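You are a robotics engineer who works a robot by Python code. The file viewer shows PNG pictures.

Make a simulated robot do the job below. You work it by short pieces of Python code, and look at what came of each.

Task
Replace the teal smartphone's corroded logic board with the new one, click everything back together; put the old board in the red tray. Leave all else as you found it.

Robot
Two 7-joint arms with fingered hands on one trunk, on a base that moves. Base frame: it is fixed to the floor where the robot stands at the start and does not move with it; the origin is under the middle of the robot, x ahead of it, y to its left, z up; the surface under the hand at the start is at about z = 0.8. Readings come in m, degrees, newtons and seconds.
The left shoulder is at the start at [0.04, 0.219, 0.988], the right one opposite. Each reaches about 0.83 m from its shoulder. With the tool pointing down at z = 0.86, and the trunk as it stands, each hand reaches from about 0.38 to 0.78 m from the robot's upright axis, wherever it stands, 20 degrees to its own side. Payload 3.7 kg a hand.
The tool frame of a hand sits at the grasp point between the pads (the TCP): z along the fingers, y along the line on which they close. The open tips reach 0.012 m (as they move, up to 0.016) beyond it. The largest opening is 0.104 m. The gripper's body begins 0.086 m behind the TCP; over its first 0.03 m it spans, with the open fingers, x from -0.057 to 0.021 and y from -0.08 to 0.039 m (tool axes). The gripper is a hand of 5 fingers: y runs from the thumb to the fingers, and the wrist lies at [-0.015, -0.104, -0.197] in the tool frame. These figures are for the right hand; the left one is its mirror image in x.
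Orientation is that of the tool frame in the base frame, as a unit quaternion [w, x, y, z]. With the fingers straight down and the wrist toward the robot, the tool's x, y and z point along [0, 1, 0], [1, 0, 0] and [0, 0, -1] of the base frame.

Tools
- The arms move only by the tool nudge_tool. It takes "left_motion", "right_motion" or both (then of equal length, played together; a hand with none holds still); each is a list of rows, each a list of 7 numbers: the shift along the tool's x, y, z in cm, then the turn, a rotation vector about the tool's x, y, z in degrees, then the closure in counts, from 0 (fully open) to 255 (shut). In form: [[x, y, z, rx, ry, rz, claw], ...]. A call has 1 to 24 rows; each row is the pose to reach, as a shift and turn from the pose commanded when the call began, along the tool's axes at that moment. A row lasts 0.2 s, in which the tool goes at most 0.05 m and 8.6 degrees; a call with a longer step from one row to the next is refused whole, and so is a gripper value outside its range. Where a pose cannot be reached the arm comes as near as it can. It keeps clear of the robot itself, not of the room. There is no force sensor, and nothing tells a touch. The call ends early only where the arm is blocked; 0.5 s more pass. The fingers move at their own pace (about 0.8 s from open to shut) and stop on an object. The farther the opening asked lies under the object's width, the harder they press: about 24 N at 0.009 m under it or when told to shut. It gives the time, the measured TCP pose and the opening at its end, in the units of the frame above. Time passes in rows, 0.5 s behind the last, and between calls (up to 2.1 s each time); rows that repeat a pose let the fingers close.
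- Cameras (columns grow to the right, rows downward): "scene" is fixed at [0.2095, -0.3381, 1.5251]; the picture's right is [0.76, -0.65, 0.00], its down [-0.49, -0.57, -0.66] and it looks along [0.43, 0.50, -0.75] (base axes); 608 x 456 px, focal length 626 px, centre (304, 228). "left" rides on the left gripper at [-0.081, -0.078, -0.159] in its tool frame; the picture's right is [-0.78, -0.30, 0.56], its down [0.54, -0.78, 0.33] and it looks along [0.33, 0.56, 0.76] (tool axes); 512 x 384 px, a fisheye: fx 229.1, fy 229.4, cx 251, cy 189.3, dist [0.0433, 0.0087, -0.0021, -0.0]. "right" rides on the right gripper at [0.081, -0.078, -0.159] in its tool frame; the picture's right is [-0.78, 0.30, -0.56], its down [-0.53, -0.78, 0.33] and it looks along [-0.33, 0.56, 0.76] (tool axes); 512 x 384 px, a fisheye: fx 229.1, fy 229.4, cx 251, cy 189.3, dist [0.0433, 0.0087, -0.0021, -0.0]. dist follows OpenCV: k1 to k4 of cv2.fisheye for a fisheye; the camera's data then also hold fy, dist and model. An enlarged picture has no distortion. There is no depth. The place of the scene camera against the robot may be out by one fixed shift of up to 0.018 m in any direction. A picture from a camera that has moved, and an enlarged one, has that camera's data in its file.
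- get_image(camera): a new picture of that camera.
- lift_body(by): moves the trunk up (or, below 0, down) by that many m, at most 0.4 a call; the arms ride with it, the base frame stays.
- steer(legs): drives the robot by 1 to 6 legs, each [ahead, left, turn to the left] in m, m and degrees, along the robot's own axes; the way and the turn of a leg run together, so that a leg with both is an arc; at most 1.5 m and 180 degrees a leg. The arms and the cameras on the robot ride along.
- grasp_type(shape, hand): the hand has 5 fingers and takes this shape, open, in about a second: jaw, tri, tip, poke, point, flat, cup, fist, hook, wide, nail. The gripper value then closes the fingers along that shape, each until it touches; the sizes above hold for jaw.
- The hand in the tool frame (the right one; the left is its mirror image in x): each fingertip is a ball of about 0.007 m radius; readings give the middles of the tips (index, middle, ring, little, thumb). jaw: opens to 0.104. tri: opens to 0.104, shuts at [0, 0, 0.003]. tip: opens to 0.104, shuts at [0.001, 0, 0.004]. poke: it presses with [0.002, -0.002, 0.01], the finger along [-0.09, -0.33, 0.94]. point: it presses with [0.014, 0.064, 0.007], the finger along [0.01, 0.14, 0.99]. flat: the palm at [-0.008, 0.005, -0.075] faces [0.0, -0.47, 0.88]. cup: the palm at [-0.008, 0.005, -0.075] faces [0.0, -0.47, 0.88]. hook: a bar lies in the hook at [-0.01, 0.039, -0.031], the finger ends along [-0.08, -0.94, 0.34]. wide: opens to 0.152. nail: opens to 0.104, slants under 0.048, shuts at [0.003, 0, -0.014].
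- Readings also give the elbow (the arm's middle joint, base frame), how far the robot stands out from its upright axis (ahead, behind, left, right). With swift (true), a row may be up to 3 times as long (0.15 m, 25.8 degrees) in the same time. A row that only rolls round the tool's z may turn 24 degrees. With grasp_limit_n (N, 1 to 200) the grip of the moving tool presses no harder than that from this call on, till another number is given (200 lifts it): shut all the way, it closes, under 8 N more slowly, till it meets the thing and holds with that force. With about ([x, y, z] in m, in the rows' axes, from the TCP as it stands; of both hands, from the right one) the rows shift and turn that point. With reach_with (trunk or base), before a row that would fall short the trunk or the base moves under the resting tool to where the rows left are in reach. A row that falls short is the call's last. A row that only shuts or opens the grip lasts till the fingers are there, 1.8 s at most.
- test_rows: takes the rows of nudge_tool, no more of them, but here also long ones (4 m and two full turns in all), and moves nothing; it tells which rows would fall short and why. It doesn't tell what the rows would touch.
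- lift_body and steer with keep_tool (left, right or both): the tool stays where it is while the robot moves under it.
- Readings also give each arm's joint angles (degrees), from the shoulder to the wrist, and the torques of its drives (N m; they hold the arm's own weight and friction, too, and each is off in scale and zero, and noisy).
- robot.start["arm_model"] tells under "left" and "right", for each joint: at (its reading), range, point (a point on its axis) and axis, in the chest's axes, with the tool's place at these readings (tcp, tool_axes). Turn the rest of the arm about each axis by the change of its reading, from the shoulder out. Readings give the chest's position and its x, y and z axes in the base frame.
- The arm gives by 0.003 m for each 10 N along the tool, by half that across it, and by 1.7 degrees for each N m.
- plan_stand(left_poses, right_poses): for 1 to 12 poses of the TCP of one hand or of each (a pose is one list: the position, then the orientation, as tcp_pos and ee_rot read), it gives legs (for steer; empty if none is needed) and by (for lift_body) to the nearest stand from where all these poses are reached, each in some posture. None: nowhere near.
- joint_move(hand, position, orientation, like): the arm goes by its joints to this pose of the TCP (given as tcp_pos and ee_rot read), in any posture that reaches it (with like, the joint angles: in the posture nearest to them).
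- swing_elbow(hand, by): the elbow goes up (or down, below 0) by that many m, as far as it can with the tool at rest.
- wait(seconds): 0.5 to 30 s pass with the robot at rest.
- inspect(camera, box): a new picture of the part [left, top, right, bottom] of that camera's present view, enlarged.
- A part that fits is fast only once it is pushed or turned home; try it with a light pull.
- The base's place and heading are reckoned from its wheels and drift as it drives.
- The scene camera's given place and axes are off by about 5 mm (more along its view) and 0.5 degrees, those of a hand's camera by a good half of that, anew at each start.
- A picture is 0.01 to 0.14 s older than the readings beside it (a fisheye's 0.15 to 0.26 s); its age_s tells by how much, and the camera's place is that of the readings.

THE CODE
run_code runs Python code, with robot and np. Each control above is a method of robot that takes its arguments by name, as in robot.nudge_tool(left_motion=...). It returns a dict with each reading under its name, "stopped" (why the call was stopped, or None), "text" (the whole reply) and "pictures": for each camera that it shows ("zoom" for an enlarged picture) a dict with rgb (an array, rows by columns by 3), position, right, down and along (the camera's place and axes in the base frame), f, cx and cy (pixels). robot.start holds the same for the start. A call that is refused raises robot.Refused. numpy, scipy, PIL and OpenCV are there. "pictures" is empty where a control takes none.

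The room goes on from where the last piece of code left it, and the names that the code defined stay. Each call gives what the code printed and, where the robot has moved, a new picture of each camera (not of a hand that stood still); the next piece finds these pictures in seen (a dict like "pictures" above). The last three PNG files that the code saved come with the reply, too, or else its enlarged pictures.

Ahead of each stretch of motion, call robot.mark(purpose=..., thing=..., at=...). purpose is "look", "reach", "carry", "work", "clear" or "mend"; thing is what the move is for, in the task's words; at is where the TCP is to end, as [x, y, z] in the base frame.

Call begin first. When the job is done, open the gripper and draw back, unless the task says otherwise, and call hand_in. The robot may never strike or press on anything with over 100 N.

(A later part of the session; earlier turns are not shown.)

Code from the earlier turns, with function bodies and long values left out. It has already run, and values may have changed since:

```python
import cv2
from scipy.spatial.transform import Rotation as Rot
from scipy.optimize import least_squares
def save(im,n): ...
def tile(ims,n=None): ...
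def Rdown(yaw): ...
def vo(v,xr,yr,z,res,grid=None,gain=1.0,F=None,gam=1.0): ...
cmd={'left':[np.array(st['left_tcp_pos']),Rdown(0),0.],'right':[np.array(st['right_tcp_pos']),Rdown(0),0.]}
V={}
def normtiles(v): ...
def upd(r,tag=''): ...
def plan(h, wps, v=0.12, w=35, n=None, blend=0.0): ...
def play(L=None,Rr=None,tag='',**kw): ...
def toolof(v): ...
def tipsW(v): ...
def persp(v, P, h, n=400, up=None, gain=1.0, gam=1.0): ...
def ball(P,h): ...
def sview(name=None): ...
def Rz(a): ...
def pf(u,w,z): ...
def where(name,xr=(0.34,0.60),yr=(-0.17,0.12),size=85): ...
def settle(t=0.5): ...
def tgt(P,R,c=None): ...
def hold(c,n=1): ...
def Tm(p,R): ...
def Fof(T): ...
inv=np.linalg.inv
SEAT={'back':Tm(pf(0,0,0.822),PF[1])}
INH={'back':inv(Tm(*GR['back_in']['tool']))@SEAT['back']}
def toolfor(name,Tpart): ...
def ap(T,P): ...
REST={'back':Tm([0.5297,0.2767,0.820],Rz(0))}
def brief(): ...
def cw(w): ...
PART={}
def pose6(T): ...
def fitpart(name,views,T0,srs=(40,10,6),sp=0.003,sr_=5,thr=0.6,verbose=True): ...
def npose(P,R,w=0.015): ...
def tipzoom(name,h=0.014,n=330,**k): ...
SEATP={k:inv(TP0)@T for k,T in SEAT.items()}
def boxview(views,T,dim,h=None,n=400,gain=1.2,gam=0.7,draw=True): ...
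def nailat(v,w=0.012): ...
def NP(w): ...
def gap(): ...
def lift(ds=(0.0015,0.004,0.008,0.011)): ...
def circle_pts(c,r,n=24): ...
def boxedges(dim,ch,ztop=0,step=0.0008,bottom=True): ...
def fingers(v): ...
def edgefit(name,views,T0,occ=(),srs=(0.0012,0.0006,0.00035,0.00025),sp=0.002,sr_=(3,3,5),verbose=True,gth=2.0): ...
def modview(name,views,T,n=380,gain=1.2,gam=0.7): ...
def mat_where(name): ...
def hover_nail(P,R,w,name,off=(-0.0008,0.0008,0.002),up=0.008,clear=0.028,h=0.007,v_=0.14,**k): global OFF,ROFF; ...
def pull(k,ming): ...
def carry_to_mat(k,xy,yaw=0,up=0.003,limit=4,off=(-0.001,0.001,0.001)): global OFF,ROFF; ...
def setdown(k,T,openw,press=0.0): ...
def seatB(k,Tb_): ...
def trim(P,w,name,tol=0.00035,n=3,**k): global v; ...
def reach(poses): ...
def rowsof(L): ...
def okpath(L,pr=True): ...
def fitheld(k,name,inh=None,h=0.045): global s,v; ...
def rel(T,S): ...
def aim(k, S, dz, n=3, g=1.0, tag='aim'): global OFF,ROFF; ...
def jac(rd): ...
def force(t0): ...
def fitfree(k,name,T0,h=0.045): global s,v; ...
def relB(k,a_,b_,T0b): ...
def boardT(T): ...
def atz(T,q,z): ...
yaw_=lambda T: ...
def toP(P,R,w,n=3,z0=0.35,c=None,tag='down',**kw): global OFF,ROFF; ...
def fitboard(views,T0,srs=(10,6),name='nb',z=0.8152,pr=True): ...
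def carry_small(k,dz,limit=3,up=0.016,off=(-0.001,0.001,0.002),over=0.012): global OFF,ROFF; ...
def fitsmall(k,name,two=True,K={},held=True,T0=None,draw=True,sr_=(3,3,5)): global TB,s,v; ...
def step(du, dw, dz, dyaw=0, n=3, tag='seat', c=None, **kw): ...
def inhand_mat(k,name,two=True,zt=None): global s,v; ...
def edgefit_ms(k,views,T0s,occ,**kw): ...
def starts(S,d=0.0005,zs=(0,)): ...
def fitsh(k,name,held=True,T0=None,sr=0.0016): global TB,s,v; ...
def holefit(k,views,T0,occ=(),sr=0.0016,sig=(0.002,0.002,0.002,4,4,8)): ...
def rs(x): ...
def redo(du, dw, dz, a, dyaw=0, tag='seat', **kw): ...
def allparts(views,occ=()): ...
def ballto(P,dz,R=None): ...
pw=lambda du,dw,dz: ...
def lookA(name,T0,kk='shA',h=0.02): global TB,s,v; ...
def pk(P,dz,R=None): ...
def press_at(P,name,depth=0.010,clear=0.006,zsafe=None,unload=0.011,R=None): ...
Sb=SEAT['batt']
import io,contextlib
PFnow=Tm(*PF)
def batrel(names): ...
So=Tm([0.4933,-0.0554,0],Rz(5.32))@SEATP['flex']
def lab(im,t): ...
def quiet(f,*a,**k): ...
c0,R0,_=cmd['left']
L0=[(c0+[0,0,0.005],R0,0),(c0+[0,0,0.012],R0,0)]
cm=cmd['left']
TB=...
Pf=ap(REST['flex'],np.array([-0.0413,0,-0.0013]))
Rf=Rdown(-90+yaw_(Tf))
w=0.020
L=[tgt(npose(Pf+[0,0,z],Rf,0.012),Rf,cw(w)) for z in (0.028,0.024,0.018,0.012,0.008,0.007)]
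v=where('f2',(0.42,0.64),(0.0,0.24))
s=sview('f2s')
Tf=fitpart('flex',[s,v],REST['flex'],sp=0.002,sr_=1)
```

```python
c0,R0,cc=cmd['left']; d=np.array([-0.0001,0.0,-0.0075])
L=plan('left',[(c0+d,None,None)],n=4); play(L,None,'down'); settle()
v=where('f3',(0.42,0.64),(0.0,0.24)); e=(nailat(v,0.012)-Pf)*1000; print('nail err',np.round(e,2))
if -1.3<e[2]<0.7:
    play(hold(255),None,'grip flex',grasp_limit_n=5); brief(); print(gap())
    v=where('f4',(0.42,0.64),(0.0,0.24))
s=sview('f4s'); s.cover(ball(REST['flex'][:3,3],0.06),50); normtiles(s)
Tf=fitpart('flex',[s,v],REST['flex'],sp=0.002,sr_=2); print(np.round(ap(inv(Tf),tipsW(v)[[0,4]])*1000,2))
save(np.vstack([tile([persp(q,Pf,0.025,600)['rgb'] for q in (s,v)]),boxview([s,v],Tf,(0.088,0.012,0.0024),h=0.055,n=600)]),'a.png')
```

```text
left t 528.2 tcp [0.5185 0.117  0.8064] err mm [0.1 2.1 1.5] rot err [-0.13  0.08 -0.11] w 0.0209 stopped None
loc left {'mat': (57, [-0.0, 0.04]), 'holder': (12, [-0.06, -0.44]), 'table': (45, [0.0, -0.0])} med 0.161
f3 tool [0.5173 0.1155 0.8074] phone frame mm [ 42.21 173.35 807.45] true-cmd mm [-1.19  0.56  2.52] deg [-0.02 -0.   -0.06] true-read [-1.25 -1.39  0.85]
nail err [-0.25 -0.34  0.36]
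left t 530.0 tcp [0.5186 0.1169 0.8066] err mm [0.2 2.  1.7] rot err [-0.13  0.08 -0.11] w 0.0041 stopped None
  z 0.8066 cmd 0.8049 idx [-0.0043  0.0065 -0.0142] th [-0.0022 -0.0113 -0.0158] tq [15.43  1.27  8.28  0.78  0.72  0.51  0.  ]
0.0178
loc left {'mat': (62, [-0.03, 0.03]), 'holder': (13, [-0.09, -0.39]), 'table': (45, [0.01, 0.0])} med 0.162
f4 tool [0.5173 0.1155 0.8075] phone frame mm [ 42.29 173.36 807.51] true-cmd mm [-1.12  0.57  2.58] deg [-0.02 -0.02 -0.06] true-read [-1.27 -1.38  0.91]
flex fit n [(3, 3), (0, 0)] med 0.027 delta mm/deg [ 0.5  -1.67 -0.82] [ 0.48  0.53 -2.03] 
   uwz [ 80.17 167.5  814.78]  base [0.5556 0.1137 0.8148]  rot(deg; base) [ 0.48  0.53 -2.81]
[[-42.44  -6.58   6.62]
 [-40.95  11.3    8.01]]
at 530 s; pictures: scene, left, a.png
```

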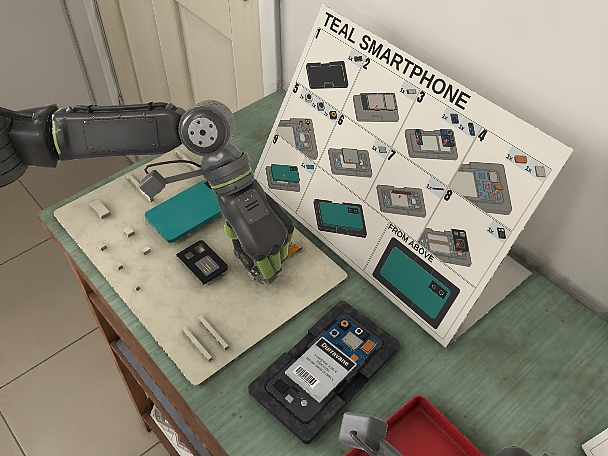

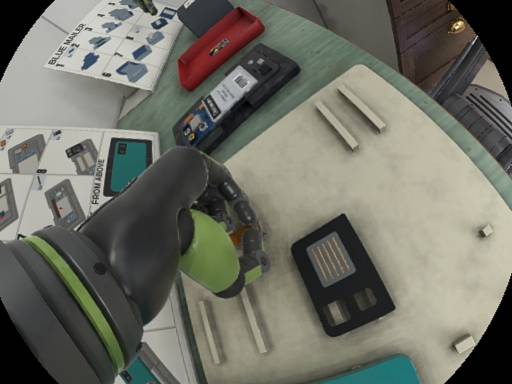

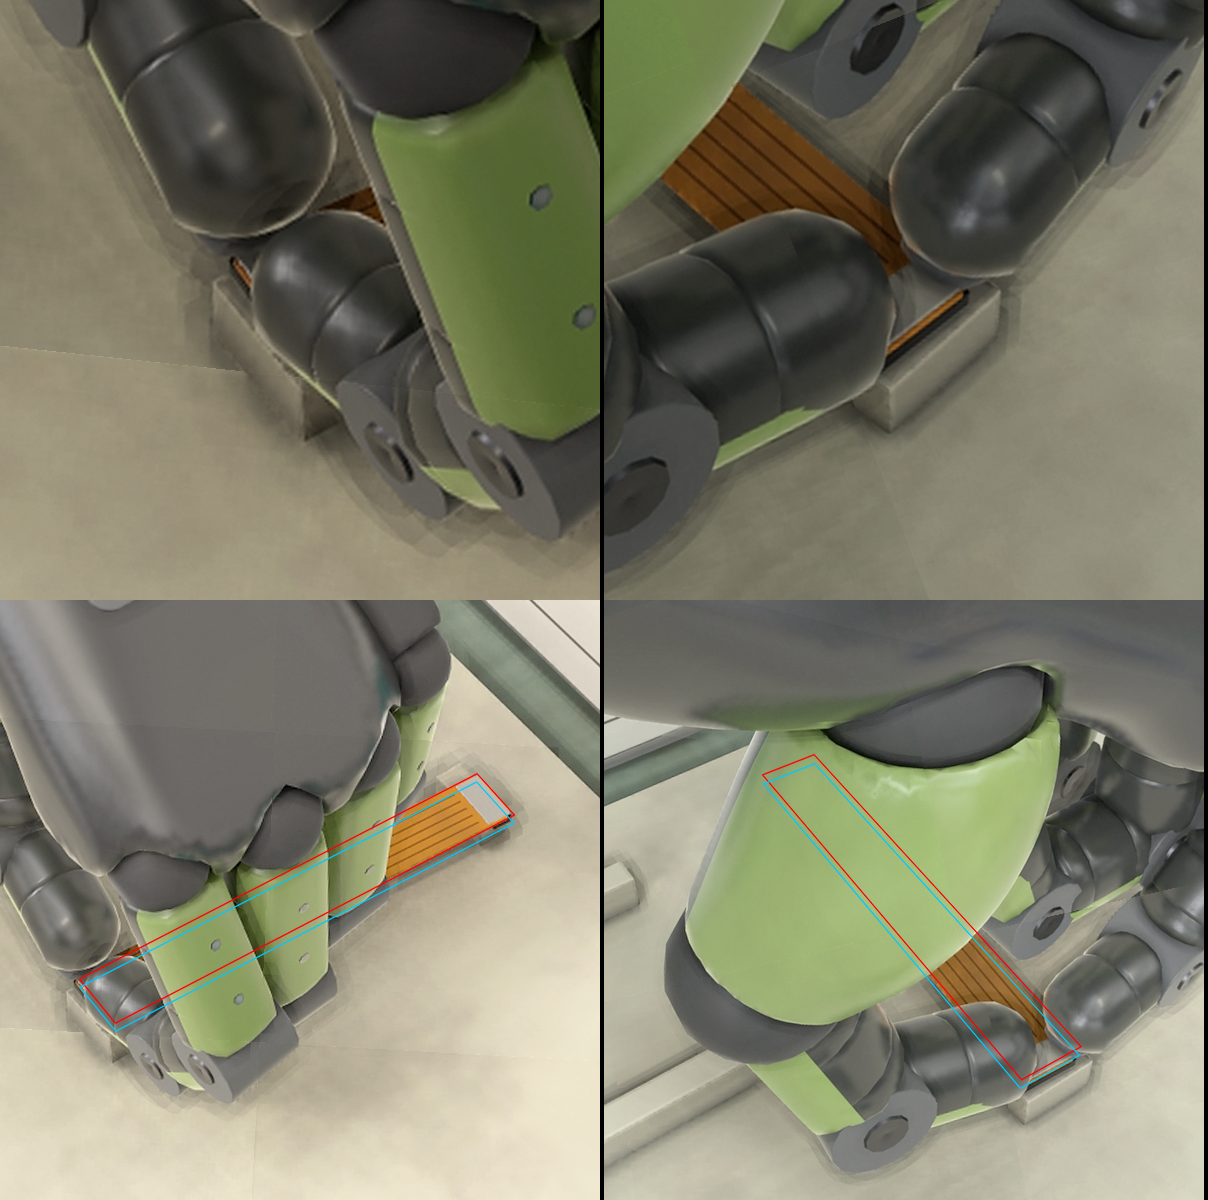

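```python
robot.mark(purpose='mend',thing='flex cable: grip anew, deeper',at=[float(x) for x in npose(Pf-[0,0,0.002],Rf,0.012)])
c0,R0,_=cmd['left']; cc=cw(0.020)
play([(c0+[0,0,0.0025],R0,255),(c0+[0,0,0.003],R0,cc),(c0+[0,0,0.003],R0,cc)],None,'open'); settle(); brief(); print(gap())
v=where('f5',(0.42,0.64),(0.0,0.24))
s=sview('f5s'); s.cover(ball(REST['flex'][:3,3],0.06),50); normtiles(s)
Tf=fitpart('flex',[s,v],Tf,sp=0.002,sr_=2); print(np.round(ap(inv(Tf),tipsW(v)[[0,4]])*1000,2))
save(np.vstack([tile([persp(q,Pf,0.025,600)['rgb'] for q in (s,v)]),boxview([s,v],Tf,(0.088,0.012,0.0024),h=0.055,n=600)]),'a.png')
```

```text
left t 531.0 tcp [0.5177 0.1161 0.8086] err mm [-0.7  1.2  0.7] rot err [-0.13  0.08 -0.11] w 0.0199 stopped None
  z 0.8086 cmd 0.8079 idx [-0.0035  0.017  -0.0138] th [-0.0017 -0.0182 -0.0146] tq [15.23  0.51  8.69  1.05  0.65  0.48 -0.04]
0.0352
loc left {'mat': (60, [0.01, 0.04]), 'holder': (12, [-0.03, -0.4]), 'table': (26, [0.02, -0.01])} med 0.162
f5 tool [0.5173 0.1155 0.8098] phone frame mm [ 42.31 173.36 809.83] true-cmd mm [-1.1   0.58  1.9 ] deg [-0.03  0.   -0.06] true-read [-0.35 -0.68  1.23]
flex fit n [(6, 6), (3, 3)] med 0.035 delta mm/deg [-0.63  0.05  0.89] [-0.29 -0.65 -1.51] 
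   uwz [ 79.56 167.63 815.68]  base [0.555  0.1138 0.8157]  rot(deg; base) [ 0.17 -0.11 -4.32]
[[-40.1  -18.17   8.17]
 [-40.41  17.08   8.7 ]]
at 532 s; pictures: scene, left, a.png
```

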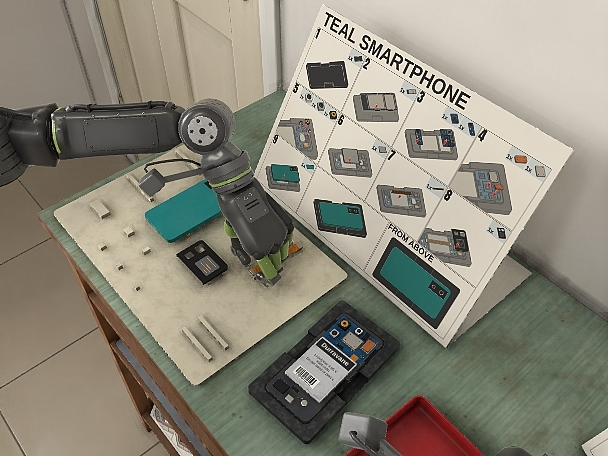

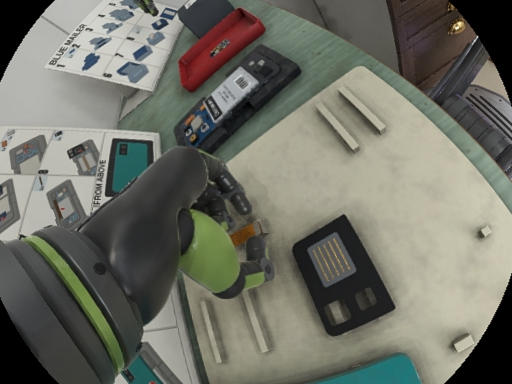

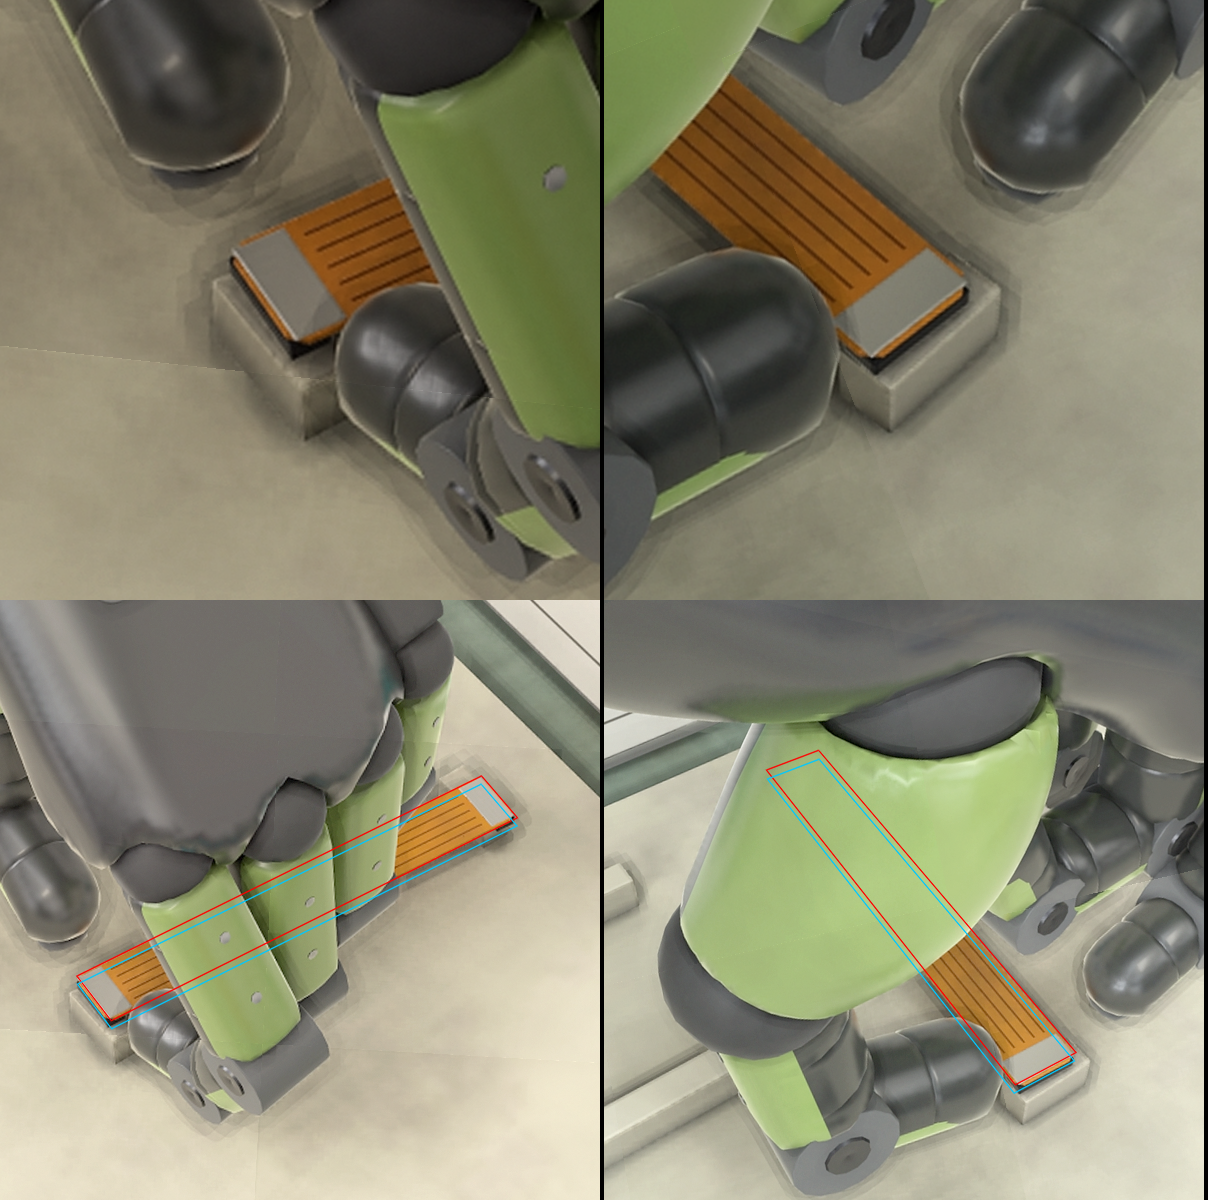

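```python
REST['flex']=Tm([Tf[0,3],Tf[1,3],0.8156],Rz(yaw_(Tf)))
c0,R0,cc=cmd['left']; d=np.array([-0.0003,0.0006,-0.0050])
play(plan('left',[(c0+d,None,None)],n=3),None,'down'); settle()
v=where('f6',(0.42,0.64),(0.0,0.24)); z=toolof(v)[0][2]; print(np.round(ap(inv(REST['flex']),tipsW(v)[[0,4]])*1000,2))
if z<0.8060:
    play(hold(255),None,'grip flex',grasp_limit_n=5); brief(); print(gap())
    v=where('f7',(0.42,0.64),(0.0,0.24))
s=sview('f7s'); s.cover(ball(REST['flex'][:3,3],0.06),50); normtiles(s)
Tf=fitpart('flex',[s,v],REST['flex'],sp=0.002,sr_=2); print(np.round(ap(inv(Tf),tipsW(v)[[0,4]])*1000,2))
save(np.vstack([tile([persp(q,Pf,0.025,600)['rgb'] for q in (s,v)]),boxview([s,v],Tf,(0.088,0.012,0.0024),h=0.055,n=600)]),'a.png')
```

```text
left t 532.3 tcp [0.5177 0.1163 0.8053] err mm [-0.4  0.8  2.4] rot err [-0.13  0.08 -0.11] w 0.0199 stopped None
loc left {'mat': (57, [-0.01, 0.05]), 'holder': (11, [-0.06, -0.46]), 'table': (46, [0.02, -0.01])} med 0.158
f6 tool [0.5176 0.1157 0.8057] phone frame mm [ 42.53 173.53 805.69] true-cmd mm [-0.6   0.17  2.76] deg [-0.05  0.02 -0.06] true-read [-0.15 -0.49  0.29]
[[-39.92 -17.99   3.98]
 [-40.24  17.26   4.61]]
left t 534.3 tcp [0.5179 0.1164 0.8056] err mm [-0.2  0.9  2.7] rot err [-0.13  0.08 -0.11] w 0.007 stopped None
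  z 0.8056 cmd 0.8029 idx [-0.0042  0.0094 -0.0136] th [-0.0026 -0.0124 -0.0159] tq [14.93  0.4   7.95  0.63  0.56  0.21 -0.06]
0.0218
loc left {'mat': (61, [-0.02, 0.03]), 'holder': (12, [-0.07, -0.35]), 'table': (46, [0.0, -0.01])} med 0.147
f7 tool [0.5176 0.1158 0.8059] phone frame mm [ 42.63 173.64 805.93] true-cmd mm [-0.51  0.29  3.  ] deg [-0.04  0.   -0.04] true-read [-0.26 -0.57  0.33]
flex fit n [(3, 3), (1, 1)] med 0.015 delta mm/deg [-0.2   2.73 -0.32] [-0.23  0.08  0.07] 
   uwz [ 79.85 170.35 815.28]  base [0.555  0.1165 0.8153]  rot(deg; base) [-0.22  0.09 -4.25]
[[-40.82 -13.02   4.2 ]
 [-40.52   8.84   6.49]]
at 534 s; pictures: scene, left, a.png
```

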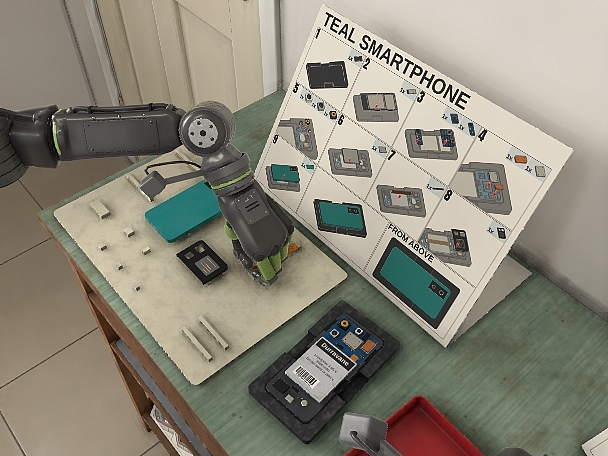

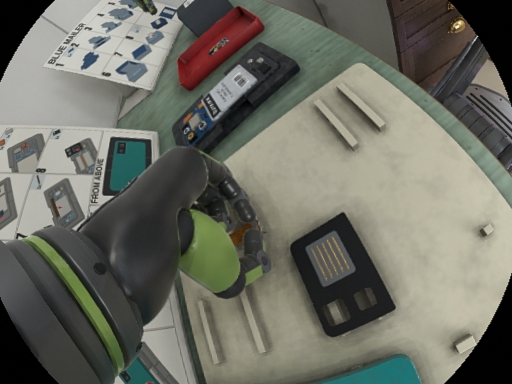

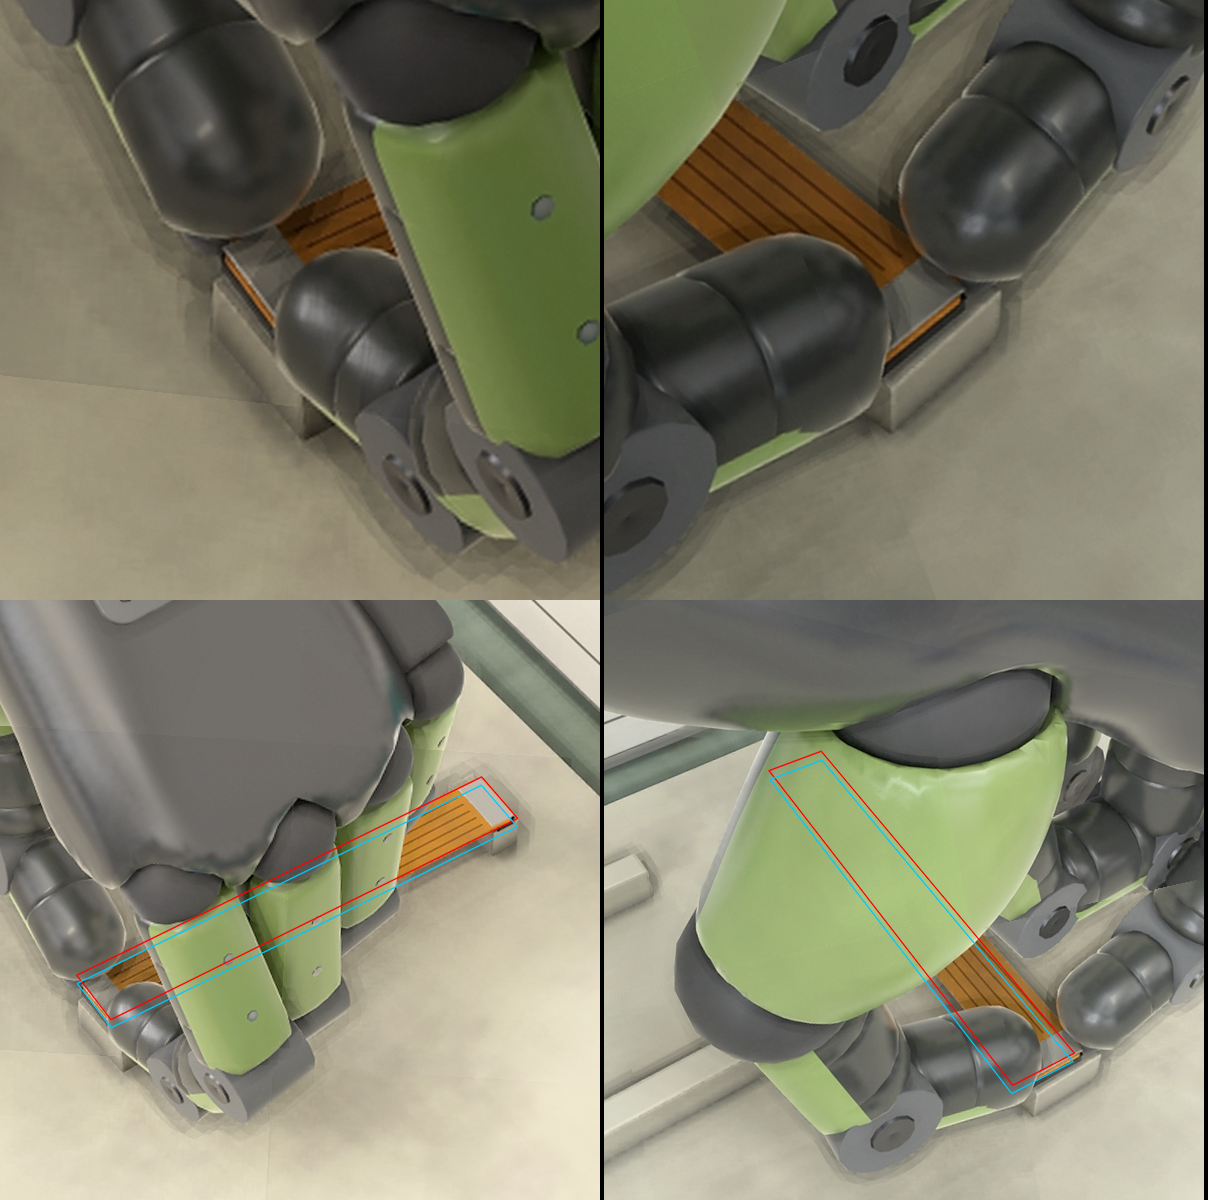

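```python
def _fs(q,T,xs,ys):
    P=np.stack(np.broadcast_arrays(xs[:,None],ys[None,:],0*xs[:,None]),-1); return q.sample(ap(T,P.reshape(-1,3)).reshape(P.shape)).astype(float)
rs_=0.00005; ysT=np.arange(-0.0056,0.00561,rs_)
_t=_fs(V['N9s'],So,np.arange(-0.03,0.03,0.0005),ysT).mean(0); FT=(_t[:,0]+_t[:,1]); 
xsT=np.arange(0.0355,0.0438,rs_)
_e={sg:_fs(V['N9s'],So,sg*xsT,np.arange(-0.0035,0.0036,0.0002)).mean(1) for sg in(-1,1)}; FE={sg:_e[sg][:,2]-0.5*(_e[sg][:,0]) for sg in _e}
def _xc(prof,T):
    cc=cv2.matchTemplate(prof.astype(np.float32)[None],T.astype(np.float32)[None],cv2.TM_CCOEFF_NORMED)[0]; j=int(np.argmax(cc))
    if j in(0,len(cc)-1): return None,0
    return j+0.5*(cc[j-1]-cc[j+1])/(cc[j-1]-2*cc[j]+cc[j+1])-(len(cc)-1)/2,cc[j]
def flexfit(views,T0,srs=(60,16,10),sig=(0.003,0.003,0.003,2,3,5),pr=True):
    sig=np.array(list(sig[:3])+list(np.radians(sig[3:]))); mk=lambda x:T0@Tm(x[:3],Rot.from_rotvec(x[3:]).as_matrix()); x=np.zeros(6); T=T0
    for sr in srs:
        C=[]
        for k,q in enumerate(views):
            ys=np.arange(len(ysT)+2*sr)*rs_+ysT[0]-sr*rs_
            for xc in np.arange(-0.034,0.0341,0.004):
                a=_fs(q,T,xc+np.arange(-0.001,0.0011,0.0005),ys).mean(0); d,c=_xc(a[:,0]+a[:,1],FT)
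                if d is None or c<0.7: continue
                m=a[int(round(sr+d)):int(round(sr+d))+len(ysT)]
                if ((m[:,0]-m[:,2])/(m[:,0]+1)).min()<0.35: continue
                C.append((k,np.array([xc,0,0]),1,q.p,ap(T,np.array([xc,d*rs_,0]))-q.p))
            xs=np.arange(len(xsT)+2*sr)*rs_+xsT[0]-sr*rs_
            for sg in(-1,1):
                for yc in(-0.002,0,0.002):
                    a=_fs(q,T,sg*xs,yc+np.arange(-0.0008,0.0009,0.0004)).mean(1); d,c=_xc(a[:,2]-0.5*a[:,0],FE[sg])
                    if d is None or c<0.85: continue
                    C.append((k,np.array([sg*0.0385,yc,0]),0,q.p,ap(T,np.array([sg*(0.0385+d*rs_),yc,0]))-q.p))
        if len(C)<4: print('flexfit few',len(C)); return T
        vi,Ps,ax,O,Dd=[np.array([c[i] for c in C]) for i in range(5)]; w=np.ones(len(C))
        def rs(x):
            Ti=inv(mk(x)); o=ap(Ti,O); d=Dd@Ti[:3,:3].T; e=o[:,:2]-d[:,:2]*(o[:,2]/d[:,2])[:,None]-Ps[:,:2]; return e[np.arange(len(C)),ax]
        for sc in(0.002,0.0007,0.0003,0.00015):
            x=least_squares(lambda x:np.concatenate([rs(x)*np.sqrt(w)/0.0001,x/sig]),x,x_scale=1e-3).x; r=abs(rs(x)); w=1/(1+(r/sc)**2)**2
        T=mk(x)
    if pr: print('flex',[(k,'y at',np.round(Ps[(vi==k)&(ax==1)&(r<0.0002),0]*1000).astype(int).tolist(),'x at',np.round(Ps[(vi==k)&(ax==0)&(r<0.0002),0]*1000).astype(int).tolist()) for k in range(len(views))],'med',round(np.median(r)*1000,3),'\n  ',pose6(T))
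    return T
_=flexfit([V['N9s'],V['N9']],So); rel(_,So)
_=flexfit([V['f5s'],V['f5']],REST['flex'])
Tf=flexfit([s,v],Tf); INH['flex']=inv(Tm(*toolof(v)))@Tf
Sf=SEAT['flex']
robot.mark(purpose='carry',thing='flex cable',at=[float(x) for x in toolfor('flex',Sf)[0]])
lift((0.0015,0.004,0.008,0.012)); settle(); brief(); print(gap())
v=where('f8',(0.42,0.64),(0.0,0.24)); T0=Tm(*toolof(v))@INH['flex']
s=sview('f8s'); s.cover(ball(T0[:3,3],0.06),50); normtiles(s)
Tf=fitpart('flex',[s,v],T0,sp=0.002,sr_=4); Tf=flexfit([s,v],Tf); print(np.round(ap(inv(Tf),tipsW(v)[[0,4]])*1000,2))
save(np.vstack([tile([persp(q,ap(Tf,np.array([-0.041,0,0])),0.025,600)['rgb'] for q in (s,v)]),boxview([s,v],Tf,(0.088,0.012,0.0024),h=0.055,n=600)]),'a.png')
```

```text
flex [(0, 'y at', [-34, -30, -26, -22, -18, -14, -10, -6, -2, 2, 6, 10, 14, 18, 22, 26, 30, 34], 'x at', [-38, -38, -38, 38, 38, 38]), (1, 'y at', [-34, -30, -26, -18, -14, -10, -6, -2, 2, 6, 10, 14, 18, 22, 26, 30, 34], 'x at', [-38, -38, -38, 38, 38, 38])] med 0.006 
   uwz [ -9.7    9.86 819.12]  base [ 0.4829 -0.0526  0.8191]  rot(deg; base) [ 0.06 -0.03  5.43]
  to seat: mm [ 0.   -0.    0.02] deg [ 0.06 -0.04  0.11]
flex [(0, 'y at', [-30, 30, 34], 'x at', [-38, -38, -38, 38, 38, 38]), (1, 'y at', [-30, -26, -22, -18], 'x at', [-38, -38, -38])] med 0.02 
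   uwz [ 79.57 167.72 815.61]  base [0.555  0.1138 0.8156]  rot(deg; base) [ 0.02 -0.12 -4.15]
flex [(0, 'y at', [34], 'x at', [-38, -38, 38]), (1, 'y at', [-26], 'x at', [-38])] med 0.043 
   uwz [ 77.3  170.28 821.97]  base [0.5525 0.1162 0.822 ]  rot(deg; base) [-1.21  1.9  -9.73]
left t 535.6 tcp [0.5174 0.1167 0.8182] err mm [-0.7  1.2  3.3] rot err [-0.13  0.08 -0.11] w 0.0064 stopped None
  z 0.8181 cmd 0.8149 idx [-0.0042  0.0094 -0.0136] th [-0.0029 -0.0122 -0.0146] tq [15.24  0.08  8.56  0.59  0.66  0.5  -0.01]
0.0216
loc left {'mat': (58, [0.02, 0.04]), 'holder': (13, [-0.04, -0.54]), 'table': (42, [-0.01, -0.0])} med 0.163
f8 tool [0.5168 0.116  0.8179] phone frame mm [ 41.79 173.91 817.85] true-cmd mm [-1.37  0.47  2.92] deg [-0.05  0.01 -0.08] true-read [-0.72 -0.59 -0.25]
flex fit n [(3, 3), (0, 0)] med 0.033 delta mm/deg [ 1.63 -1.03 -0.04] [-2.33  0.15  1.95] 
   uwz [ 77.75 169.09 833.82]  base [0.553  0.115  0.8338]  rot(deg; base) [-3.49  2.27 -7.77]
flex [(0, 'y at', [26, 30, 34], 'x at', [38, 38, 38]), (1, 'y at', [], 'x at', [])] med 0.044 
   uwz [ 77.16 166.7  832.05]  base [0.5527 0.1126 0.8321]  rot(deg; base) [-2.97 -0.69 -3.89]
[[-39.76  -8.54  -0.44]
 [-39.57  13.03   1.56]]
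at 536 s; pictures: scene, left, a.png
```

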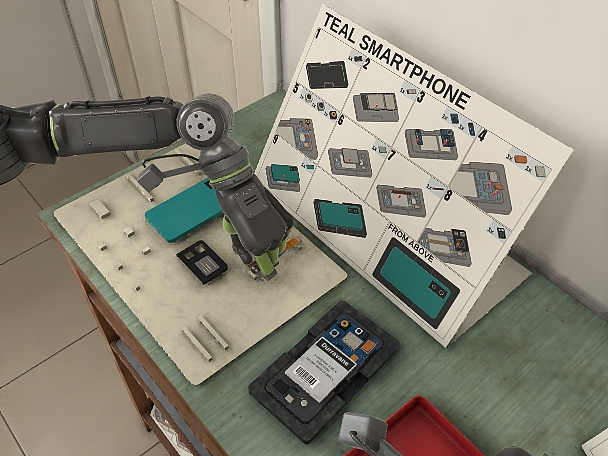

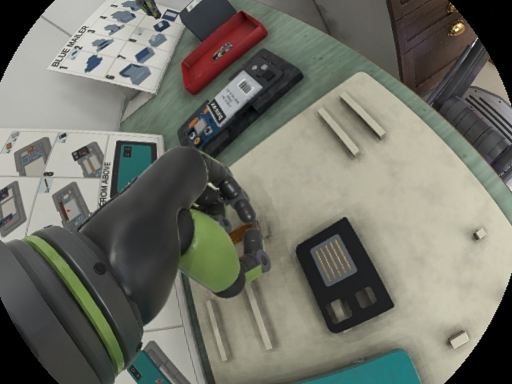

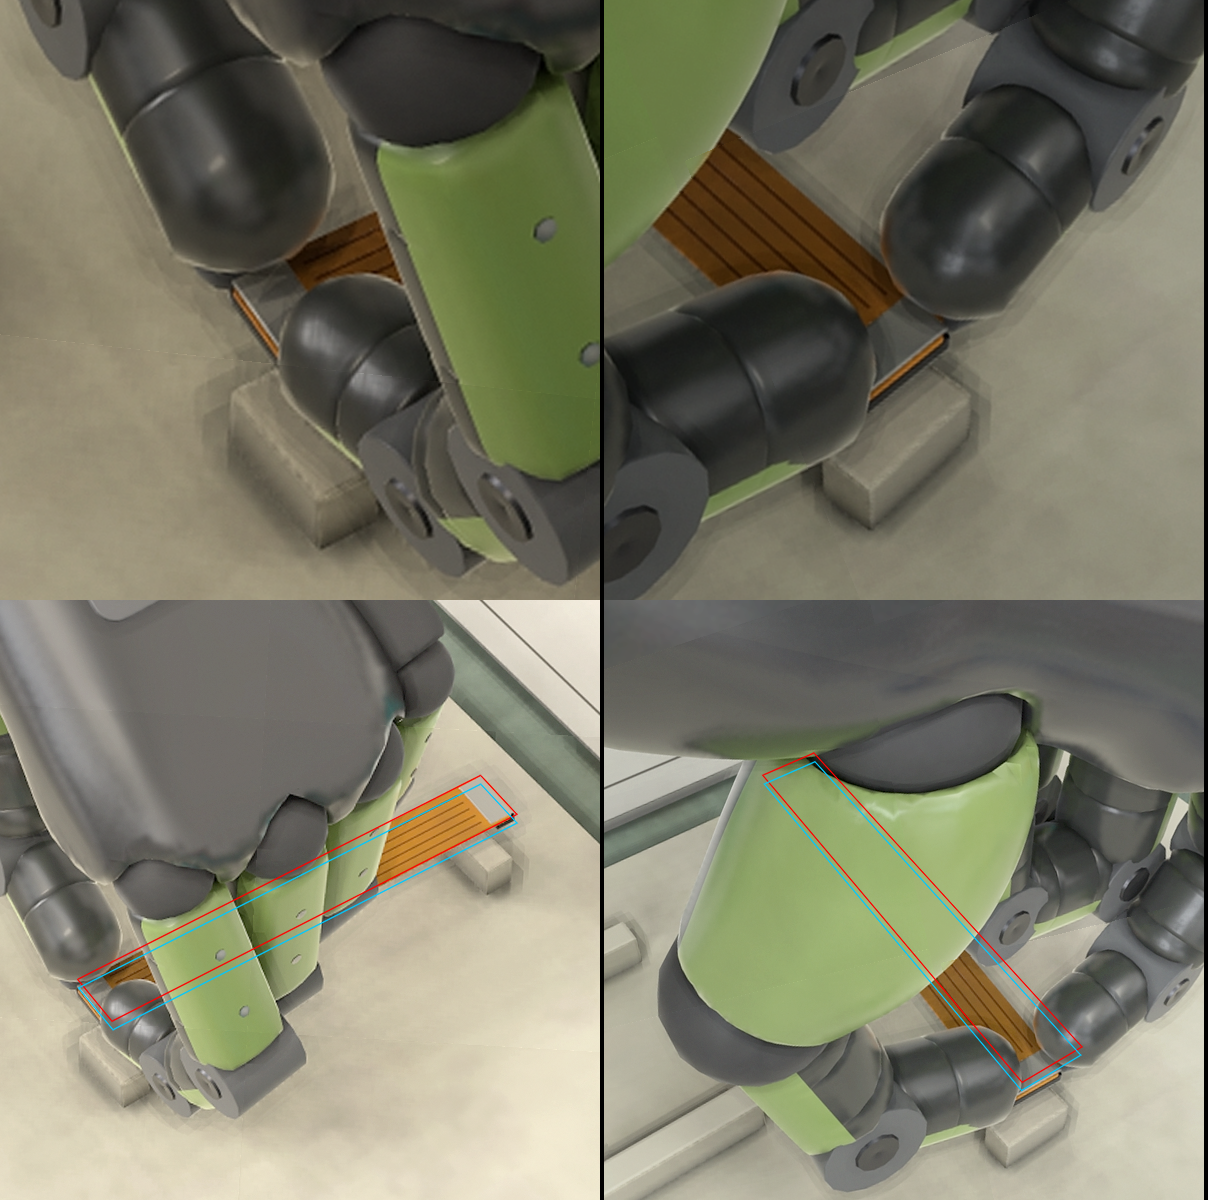

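```python
def flexinit(v,Tfar,x0=-0.0413,dz=0.0093):
    p,R=toolof(v); t=np.array(v.rd['left_fingertips']); near=p+R@np.array([-0.0036,(t[0,1]+t[4,1])/2+0.0003,-dz])
    f=ap(Tfar,np.array([0.0385,0,0])); d=f-s.p; d/=np.linalg.norm(d); Lq=0.0385-x0; b=(s.p-near)@d; disc=b*b-((s.p-near)@(s.p-near)-Lq**2)
    c=[s.p+d*(-b+sg*np.sqrt(max(disc,0))) for sg in(-1,1)]; f=min(c,key=lambda q:abs(q[2]-near[2]))
    ex=(f-near)/np.linalg.norm(f-near); ey=np.cross([0,0,1],ex); ey/=np.linalg.norm(ey); return Tm(near-ex*x0,np.stack([ex,ey,np.cross(ex,ey)],1))
Tfar=Tf.copy()
T0=flexinit(v,Tfar); print(pose6(T0))
save(tile([np.hstack([vo(q,(-0.05,0.05),(-0.012,0.012),0,0.0001,0.005,1.5,Fof(T0),0.7) for q in (s,v)])]),'b.png')
Tf=flexfit([s,v],T0,srs=(20,12,10),sig=(0.001,0.001,0.001,3,3,3)); print(np.round(ap(inv(Tf),tipsW(v)[[0,4]])*1000,2))
def fview(views,T):
    out=[]
    for q in views:
        im=vo(q,(-0.05,0.05),(-0.012,0.012),0,0.0001,None,1.5,Fof(T),0.7).copy()
        for y in(-6,6): cv2.line(im,(120-y*10,60),(120-y*10,940),(255,0,0),1)
        for x in(-44,-38.5,38.5,44): cv2.line(im,(40,int(500-x*10)),(200,int(500-x*10)),(0,255,255),1)
        out.append(np.ascontiguousarray(np.rot90(im,-1)))
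    return np.vstack(out)
save(fview([s,v,V['N9s']][:2],Tf),'a.png')
```

```text
uwz [ 79.06 168.45 828.35]  base [0.5544 0.1145 0.8284]  rot(deg; base) [-0.05 -1.66 -3.73]
flex [(0, 'y at', [26, 30, 34], 'x at', [-38, 38, 38, 38]), (1, 'y at', [-26, -22], 'x at', [-38])] med 0.023 
   uwz [ 78.62 168.21 828.22]  base [0.554  0.1142 0.8282]  rot(deg; base) [-0.34 -3.09 -3.77]
[[-40.71 -10.23   5.46]
 [-40.45  11.4    6.43]]
at 536 s; pictures: b.png, a.png
```

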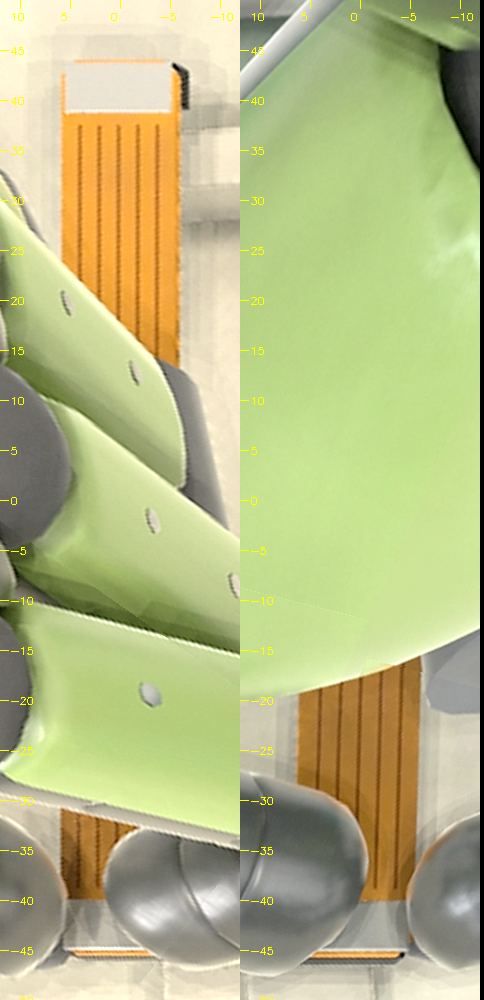

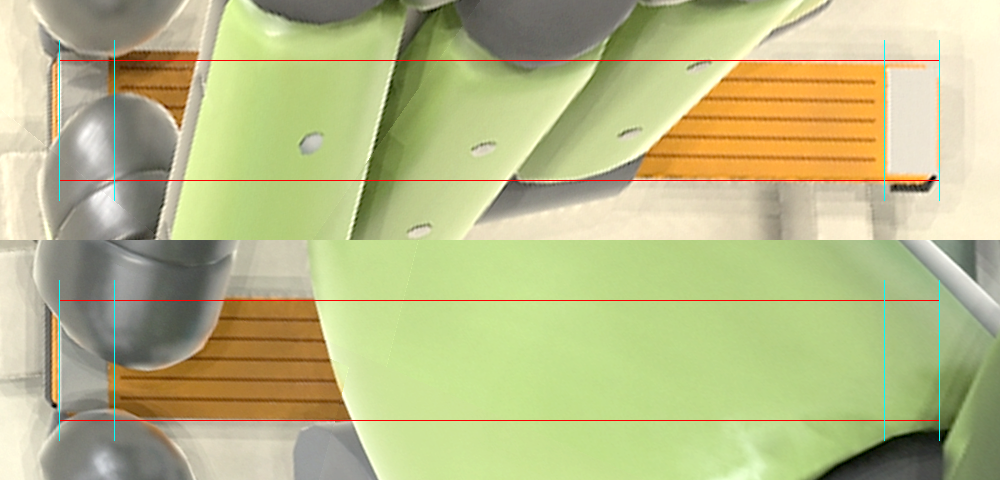

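```python
from scipy.signal import find_peaks
from scipy.ndimage import gaussian_filter1d as g1
pk_,_=find_peaks(-g1(FT,2),prominence=15); print(ysT[pk_]*1000)
for sg in(-1,1): print(sg,xsT[np.argmax(np.gradient(g1(FE[sg],2)))]*1000)
FL=ysT[pk_]; FX={sg:sg*xsT[np.argmax(np.gradient(g1(FE[sg],2)))] for sg in(-1,1)}
def _org(a): return (a[...,0]-a[...,2])/(a[...,0]+1)
def flexfit(views,T0,srs=(0.0009,0.0006,0.0004),sig=(0.001,0.001,0.001,2,3,3),pr=True):
    sig=np.array(list(sig[:3])+list(np.radians(sig[3:]))); mk=lambda x:T0@Tm(x[:3],Rot.from_rotvec(x[3:]).as_matrix()); x=np.zeros(6); T=T0
    for sr in srs:
        C=[]
        for k,q in enumerate(views):
            ys=np.arange(-0.007,0.007,rs_)
            for xc in np.arange(-0.036,0.0361,0.002):
                a=_fs(q,T,xc+np.arange(-0.0006,0.0007,0.0003),ys).mean(0); lum=np.log(a[:,0]+a[:,1]+5); rid=g1(lum,3,order=2); og=(_org(a)>0.5)&(a[:,0]>a[:,1]*1.25)
                for y in FL:
                    m=np.where(abs(ys-y)<=sr)[0]; j=m[np.argmax(rid[m])]
                    if j in(m[0],m[-1]) or not og[max(j-14,0):j+15].all() or min(lum[j-12],lum[j+12])-lum[j]<0.06: continue
                    d=0.5*(rid[j-1]-rid[j+1])/(rid[j-1]-2*rid[j]+rid[j+1])
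                    C.append((k,np.array([xc,y,0]),1,q.p,ap(T,np.array([xc,ys[j]+d*rs_,0]))-q.p))
            for sg in(-1,1):
                xs=FX[sg]+sg*np.arange(-0.0026,0.0026,rs_)
                for yc in np.arange(-0.0045,0.0046,0.001):
                    a=_fs(q,T,xs,yc+np.arange(-0.0003,0.0004,0.0003)).mean(1); f=g1(a[:,2]-0.5*a[:,0],2,order=1); o=_org(a)
                    m=np.where(abs(xs-FX[sg])<=sr*1.6)[0]; j=m[np.argmax(f[m])]
                    if j in(m[0],m[-1]) or o[j-16:j-8].min()<0.5 or o[j+10:j+18].max()>0.3 or a[j+10:j+18,0].mean()<0.6*a[j-16:j-8,0].mean(): continue
                    d=0.5*(f[j-1]-f[j+1])/(f[j-1]-2*f[j]+f[j+1])
                    C.append((k,np.array([FX[sg],yc,0]),0,q.p,ap(T,np.array([xs[j]+sg*d*rs_,yc,0]))-q.p))
        if len(C)<4: print('flexfit few',len(C)); return T
        vi,Ps,ax,O,Dd=[np.array([c[i] for c in C]) for i in range(5)]; w=np.ones(len(C))
        def rs(x):
            Ti=inv(mk(x)); o=ap(Ti,O); d=Dd@Ti[:3,:3].T; e=o[:,:2]-d[:,:2]*(o[:,2]/d[:,2])[:,None]-Ps[:,:2]; return e[np.arange(len(C)),ax]
        for sc in(0.001,0.0005,0.0003,0.00015):
            x=least_squares(lambda x:np.concatenate([rs(x)*np.sqrt(w)/0.0001,x/sig]),x,x_scale=1e-3).x; r=abs(rs(x)); w=1/(1+(r/sc)**2)**2
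        T=mk(x)
    if pr:
        ok=r<0.0002
        print('flex',[(k,'y near/far',int(((vi==k)&(ax==1)&ok&(Ps[:,0]<0)).sum()),int(((vi==k)&(ax==1)&ok&(Ps[:,0]>0)).sum()),'x',int(((vi==k)&(ax==0)&ok&(Ps[:,0]<0)).sum()),int(((vi==k)&(ax==0)&ok&(Ps[:,0]>0)).sum()),'out',int(((vi==k)&~ok).sum())) for k in range(len(views))],'med',round(np.median(r)*1000,3),'\n  ',pose6(T))
    return T
def ends(T,S):
    for x in(-0.0415,0.0415): print('  plug',x,np.round((ap(inv(S)@T,np.array([x,0,0]))-[x,0,0])*1000,2))
_=flexfit([V['N9s'],V['N9']],So); ends(_,So)
Tf=flexfit([s,v],Tf); print(np.round(ap(inv(Tf),tipsW(v)[[0,4]])*1000,2))
save(fview([s,v],Tf),'a.png')
```

```text
[-3.9  -1.9   0.1   2.1   4.05]
-1 39.1500000000001
1 38.80000000000009
flex [(0, 'y near/far', 90, 95, 'x', 10, 10, 'out', 0), (1, 'y near/far', 90, 95, 'x', 10, 10, 'out', 0)] med 0.019 
   uwz [ -9.72   9.86 819.12]  base [ 0.4829 -0.0526  0.8191]  rot(deg; base) [ 0.   -0.03  5.43]
  plug -0.0415 [-0.02 -0.08 -0.01]
  plug 0.0415 [-0.02  0.08  0.04]
flex [(0, 'y near/far', 7, 45, 'x', 4, 10, 'out', 0), (1, 'y near/far', 37, 0, 'x', 5, 0, 'out', 0)] med 0.012 
   uwz [ 78.21 168.28 829.04]  base [0.5536 0.1143 0.829 ]  rot(deg; base) [-2.32 -2.91 -4.82]
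[[-40.17 -11.08   4.15]
 [-40.28  10.51   5.89]]
at 536 s; pictures: a.png
```

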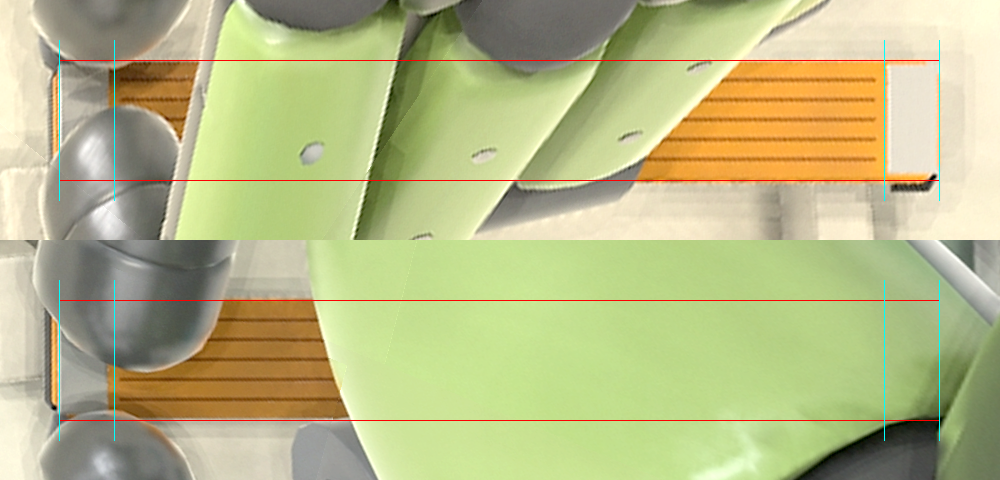

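```python
INH['flex']=inv(Tm(*toolof(v)))@Tf
Sf=SEAT['flex']@Tm([0,0,0],Rz(0.1))
S2=Sf@Tm([0,0,0.006],Rot.from_euler('xy',[-1.5,-0.5],degrees=True).as_matrix()); p,R=toolfor('flex',S2)
print(p,np.degrees(Rot.from_matrix(Rdown(-84).T@R).as_rotvec()))
OFF=np.array([-0.0008,0.0016,0.0018]); ROFF=np.array([0.1,0.0,-0.1]); c0=cmd['left'][0]
L=plan('left',[(c0+[-0.004,-0.012,0.012],None,None),tgt(p+[0.002,0.008,0.012],R),tgt(p,R)],v=0.12,blend=0.25)
def fheld(name,free=None):
    global v,s
    v=where(name,(0.38,0.58),(-0.15,0.08)); T0=Tm(*toolof(v))@INH['flex'] if free is None else free
    s=sview(name+'s'); s.cover(ball(T0[:3,3],0.055),45); normtiles(s)
    T=flexfit([s,v],T0)
    if free is None: INH['flex']=inv(Tm(*toolof(v)))@T
    rel(T,Sf); ends(T,Sf); return T
if okpath(L):
    play(L,None,'carry flex'); settle(); brief()
    Tf=fheld('f9')
    save(np.vstack([fview([s,v],Tf),boxview([s,v],Tf,(0.088,0.012,0.0024),h=0.055,n=498)[:,:1000]]),'a.png')
```

```text
[ 0.4462 -0.0638  0.8155] [ 0.5086 -2.6321 -4.0733]
11 every row is in reach left fingertips at the last pose, as now bent (base frame): [[0.445, -0.074, 0.829], [0.456, -0.06, 0.871], 
left t 538.8 tcp [ 0.4452 -0.0632  0.8155] err mm [-1.8  2.2  1.8] rot err [ 0.08 -0.02  0.15] w 0.0064 stopped None
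  z 0.8156 cmd 0.8137 idx [-0.0042  0.0094 -0.0136] th [-0.0029 -0.0122 -0.0146] tq [14.86  0.44  8.86  0.1   0.24  0.81 -0.09]
loc left {'mat': (27, [-0.03, 0.02]), 'holder': (32, [0.05, -0.12]), 'table': (58, [-0.01, 0.02])} med 0.143
f9 tool [ 0.4453 -0.0635  0.8162] phone frame mm [-48.29   2.97 816.17] true-cmd mm [-1.75  1.94  2.45] deg [ 0.08 -0.01 -0.1 ] true-read [-0.15  0.22  0.57]
flex [(0, 'y near/far', 16, 0, 'x', 5, 0, 'out', 0), (1, 'y near/far', 36, 0, 'x', 4, 0, 'out', 0)] med 0.008 
   uwz [-10.87   4.11 825.6 ]  base [ 0.4823 -0.0584  0.8256]  rot(deg; base) [-1.89 -0.78  6.23]
  to seat: mm [-0.77  0.31  6.5 ] deg [-1.93 -0.68  0.07]
  plug -0.0415 [-0.77  0.25  6.01]
  plug 0.0415 [-0.77  0.37  6.99]
at 539 s; pictures: scene, left, a.png
```

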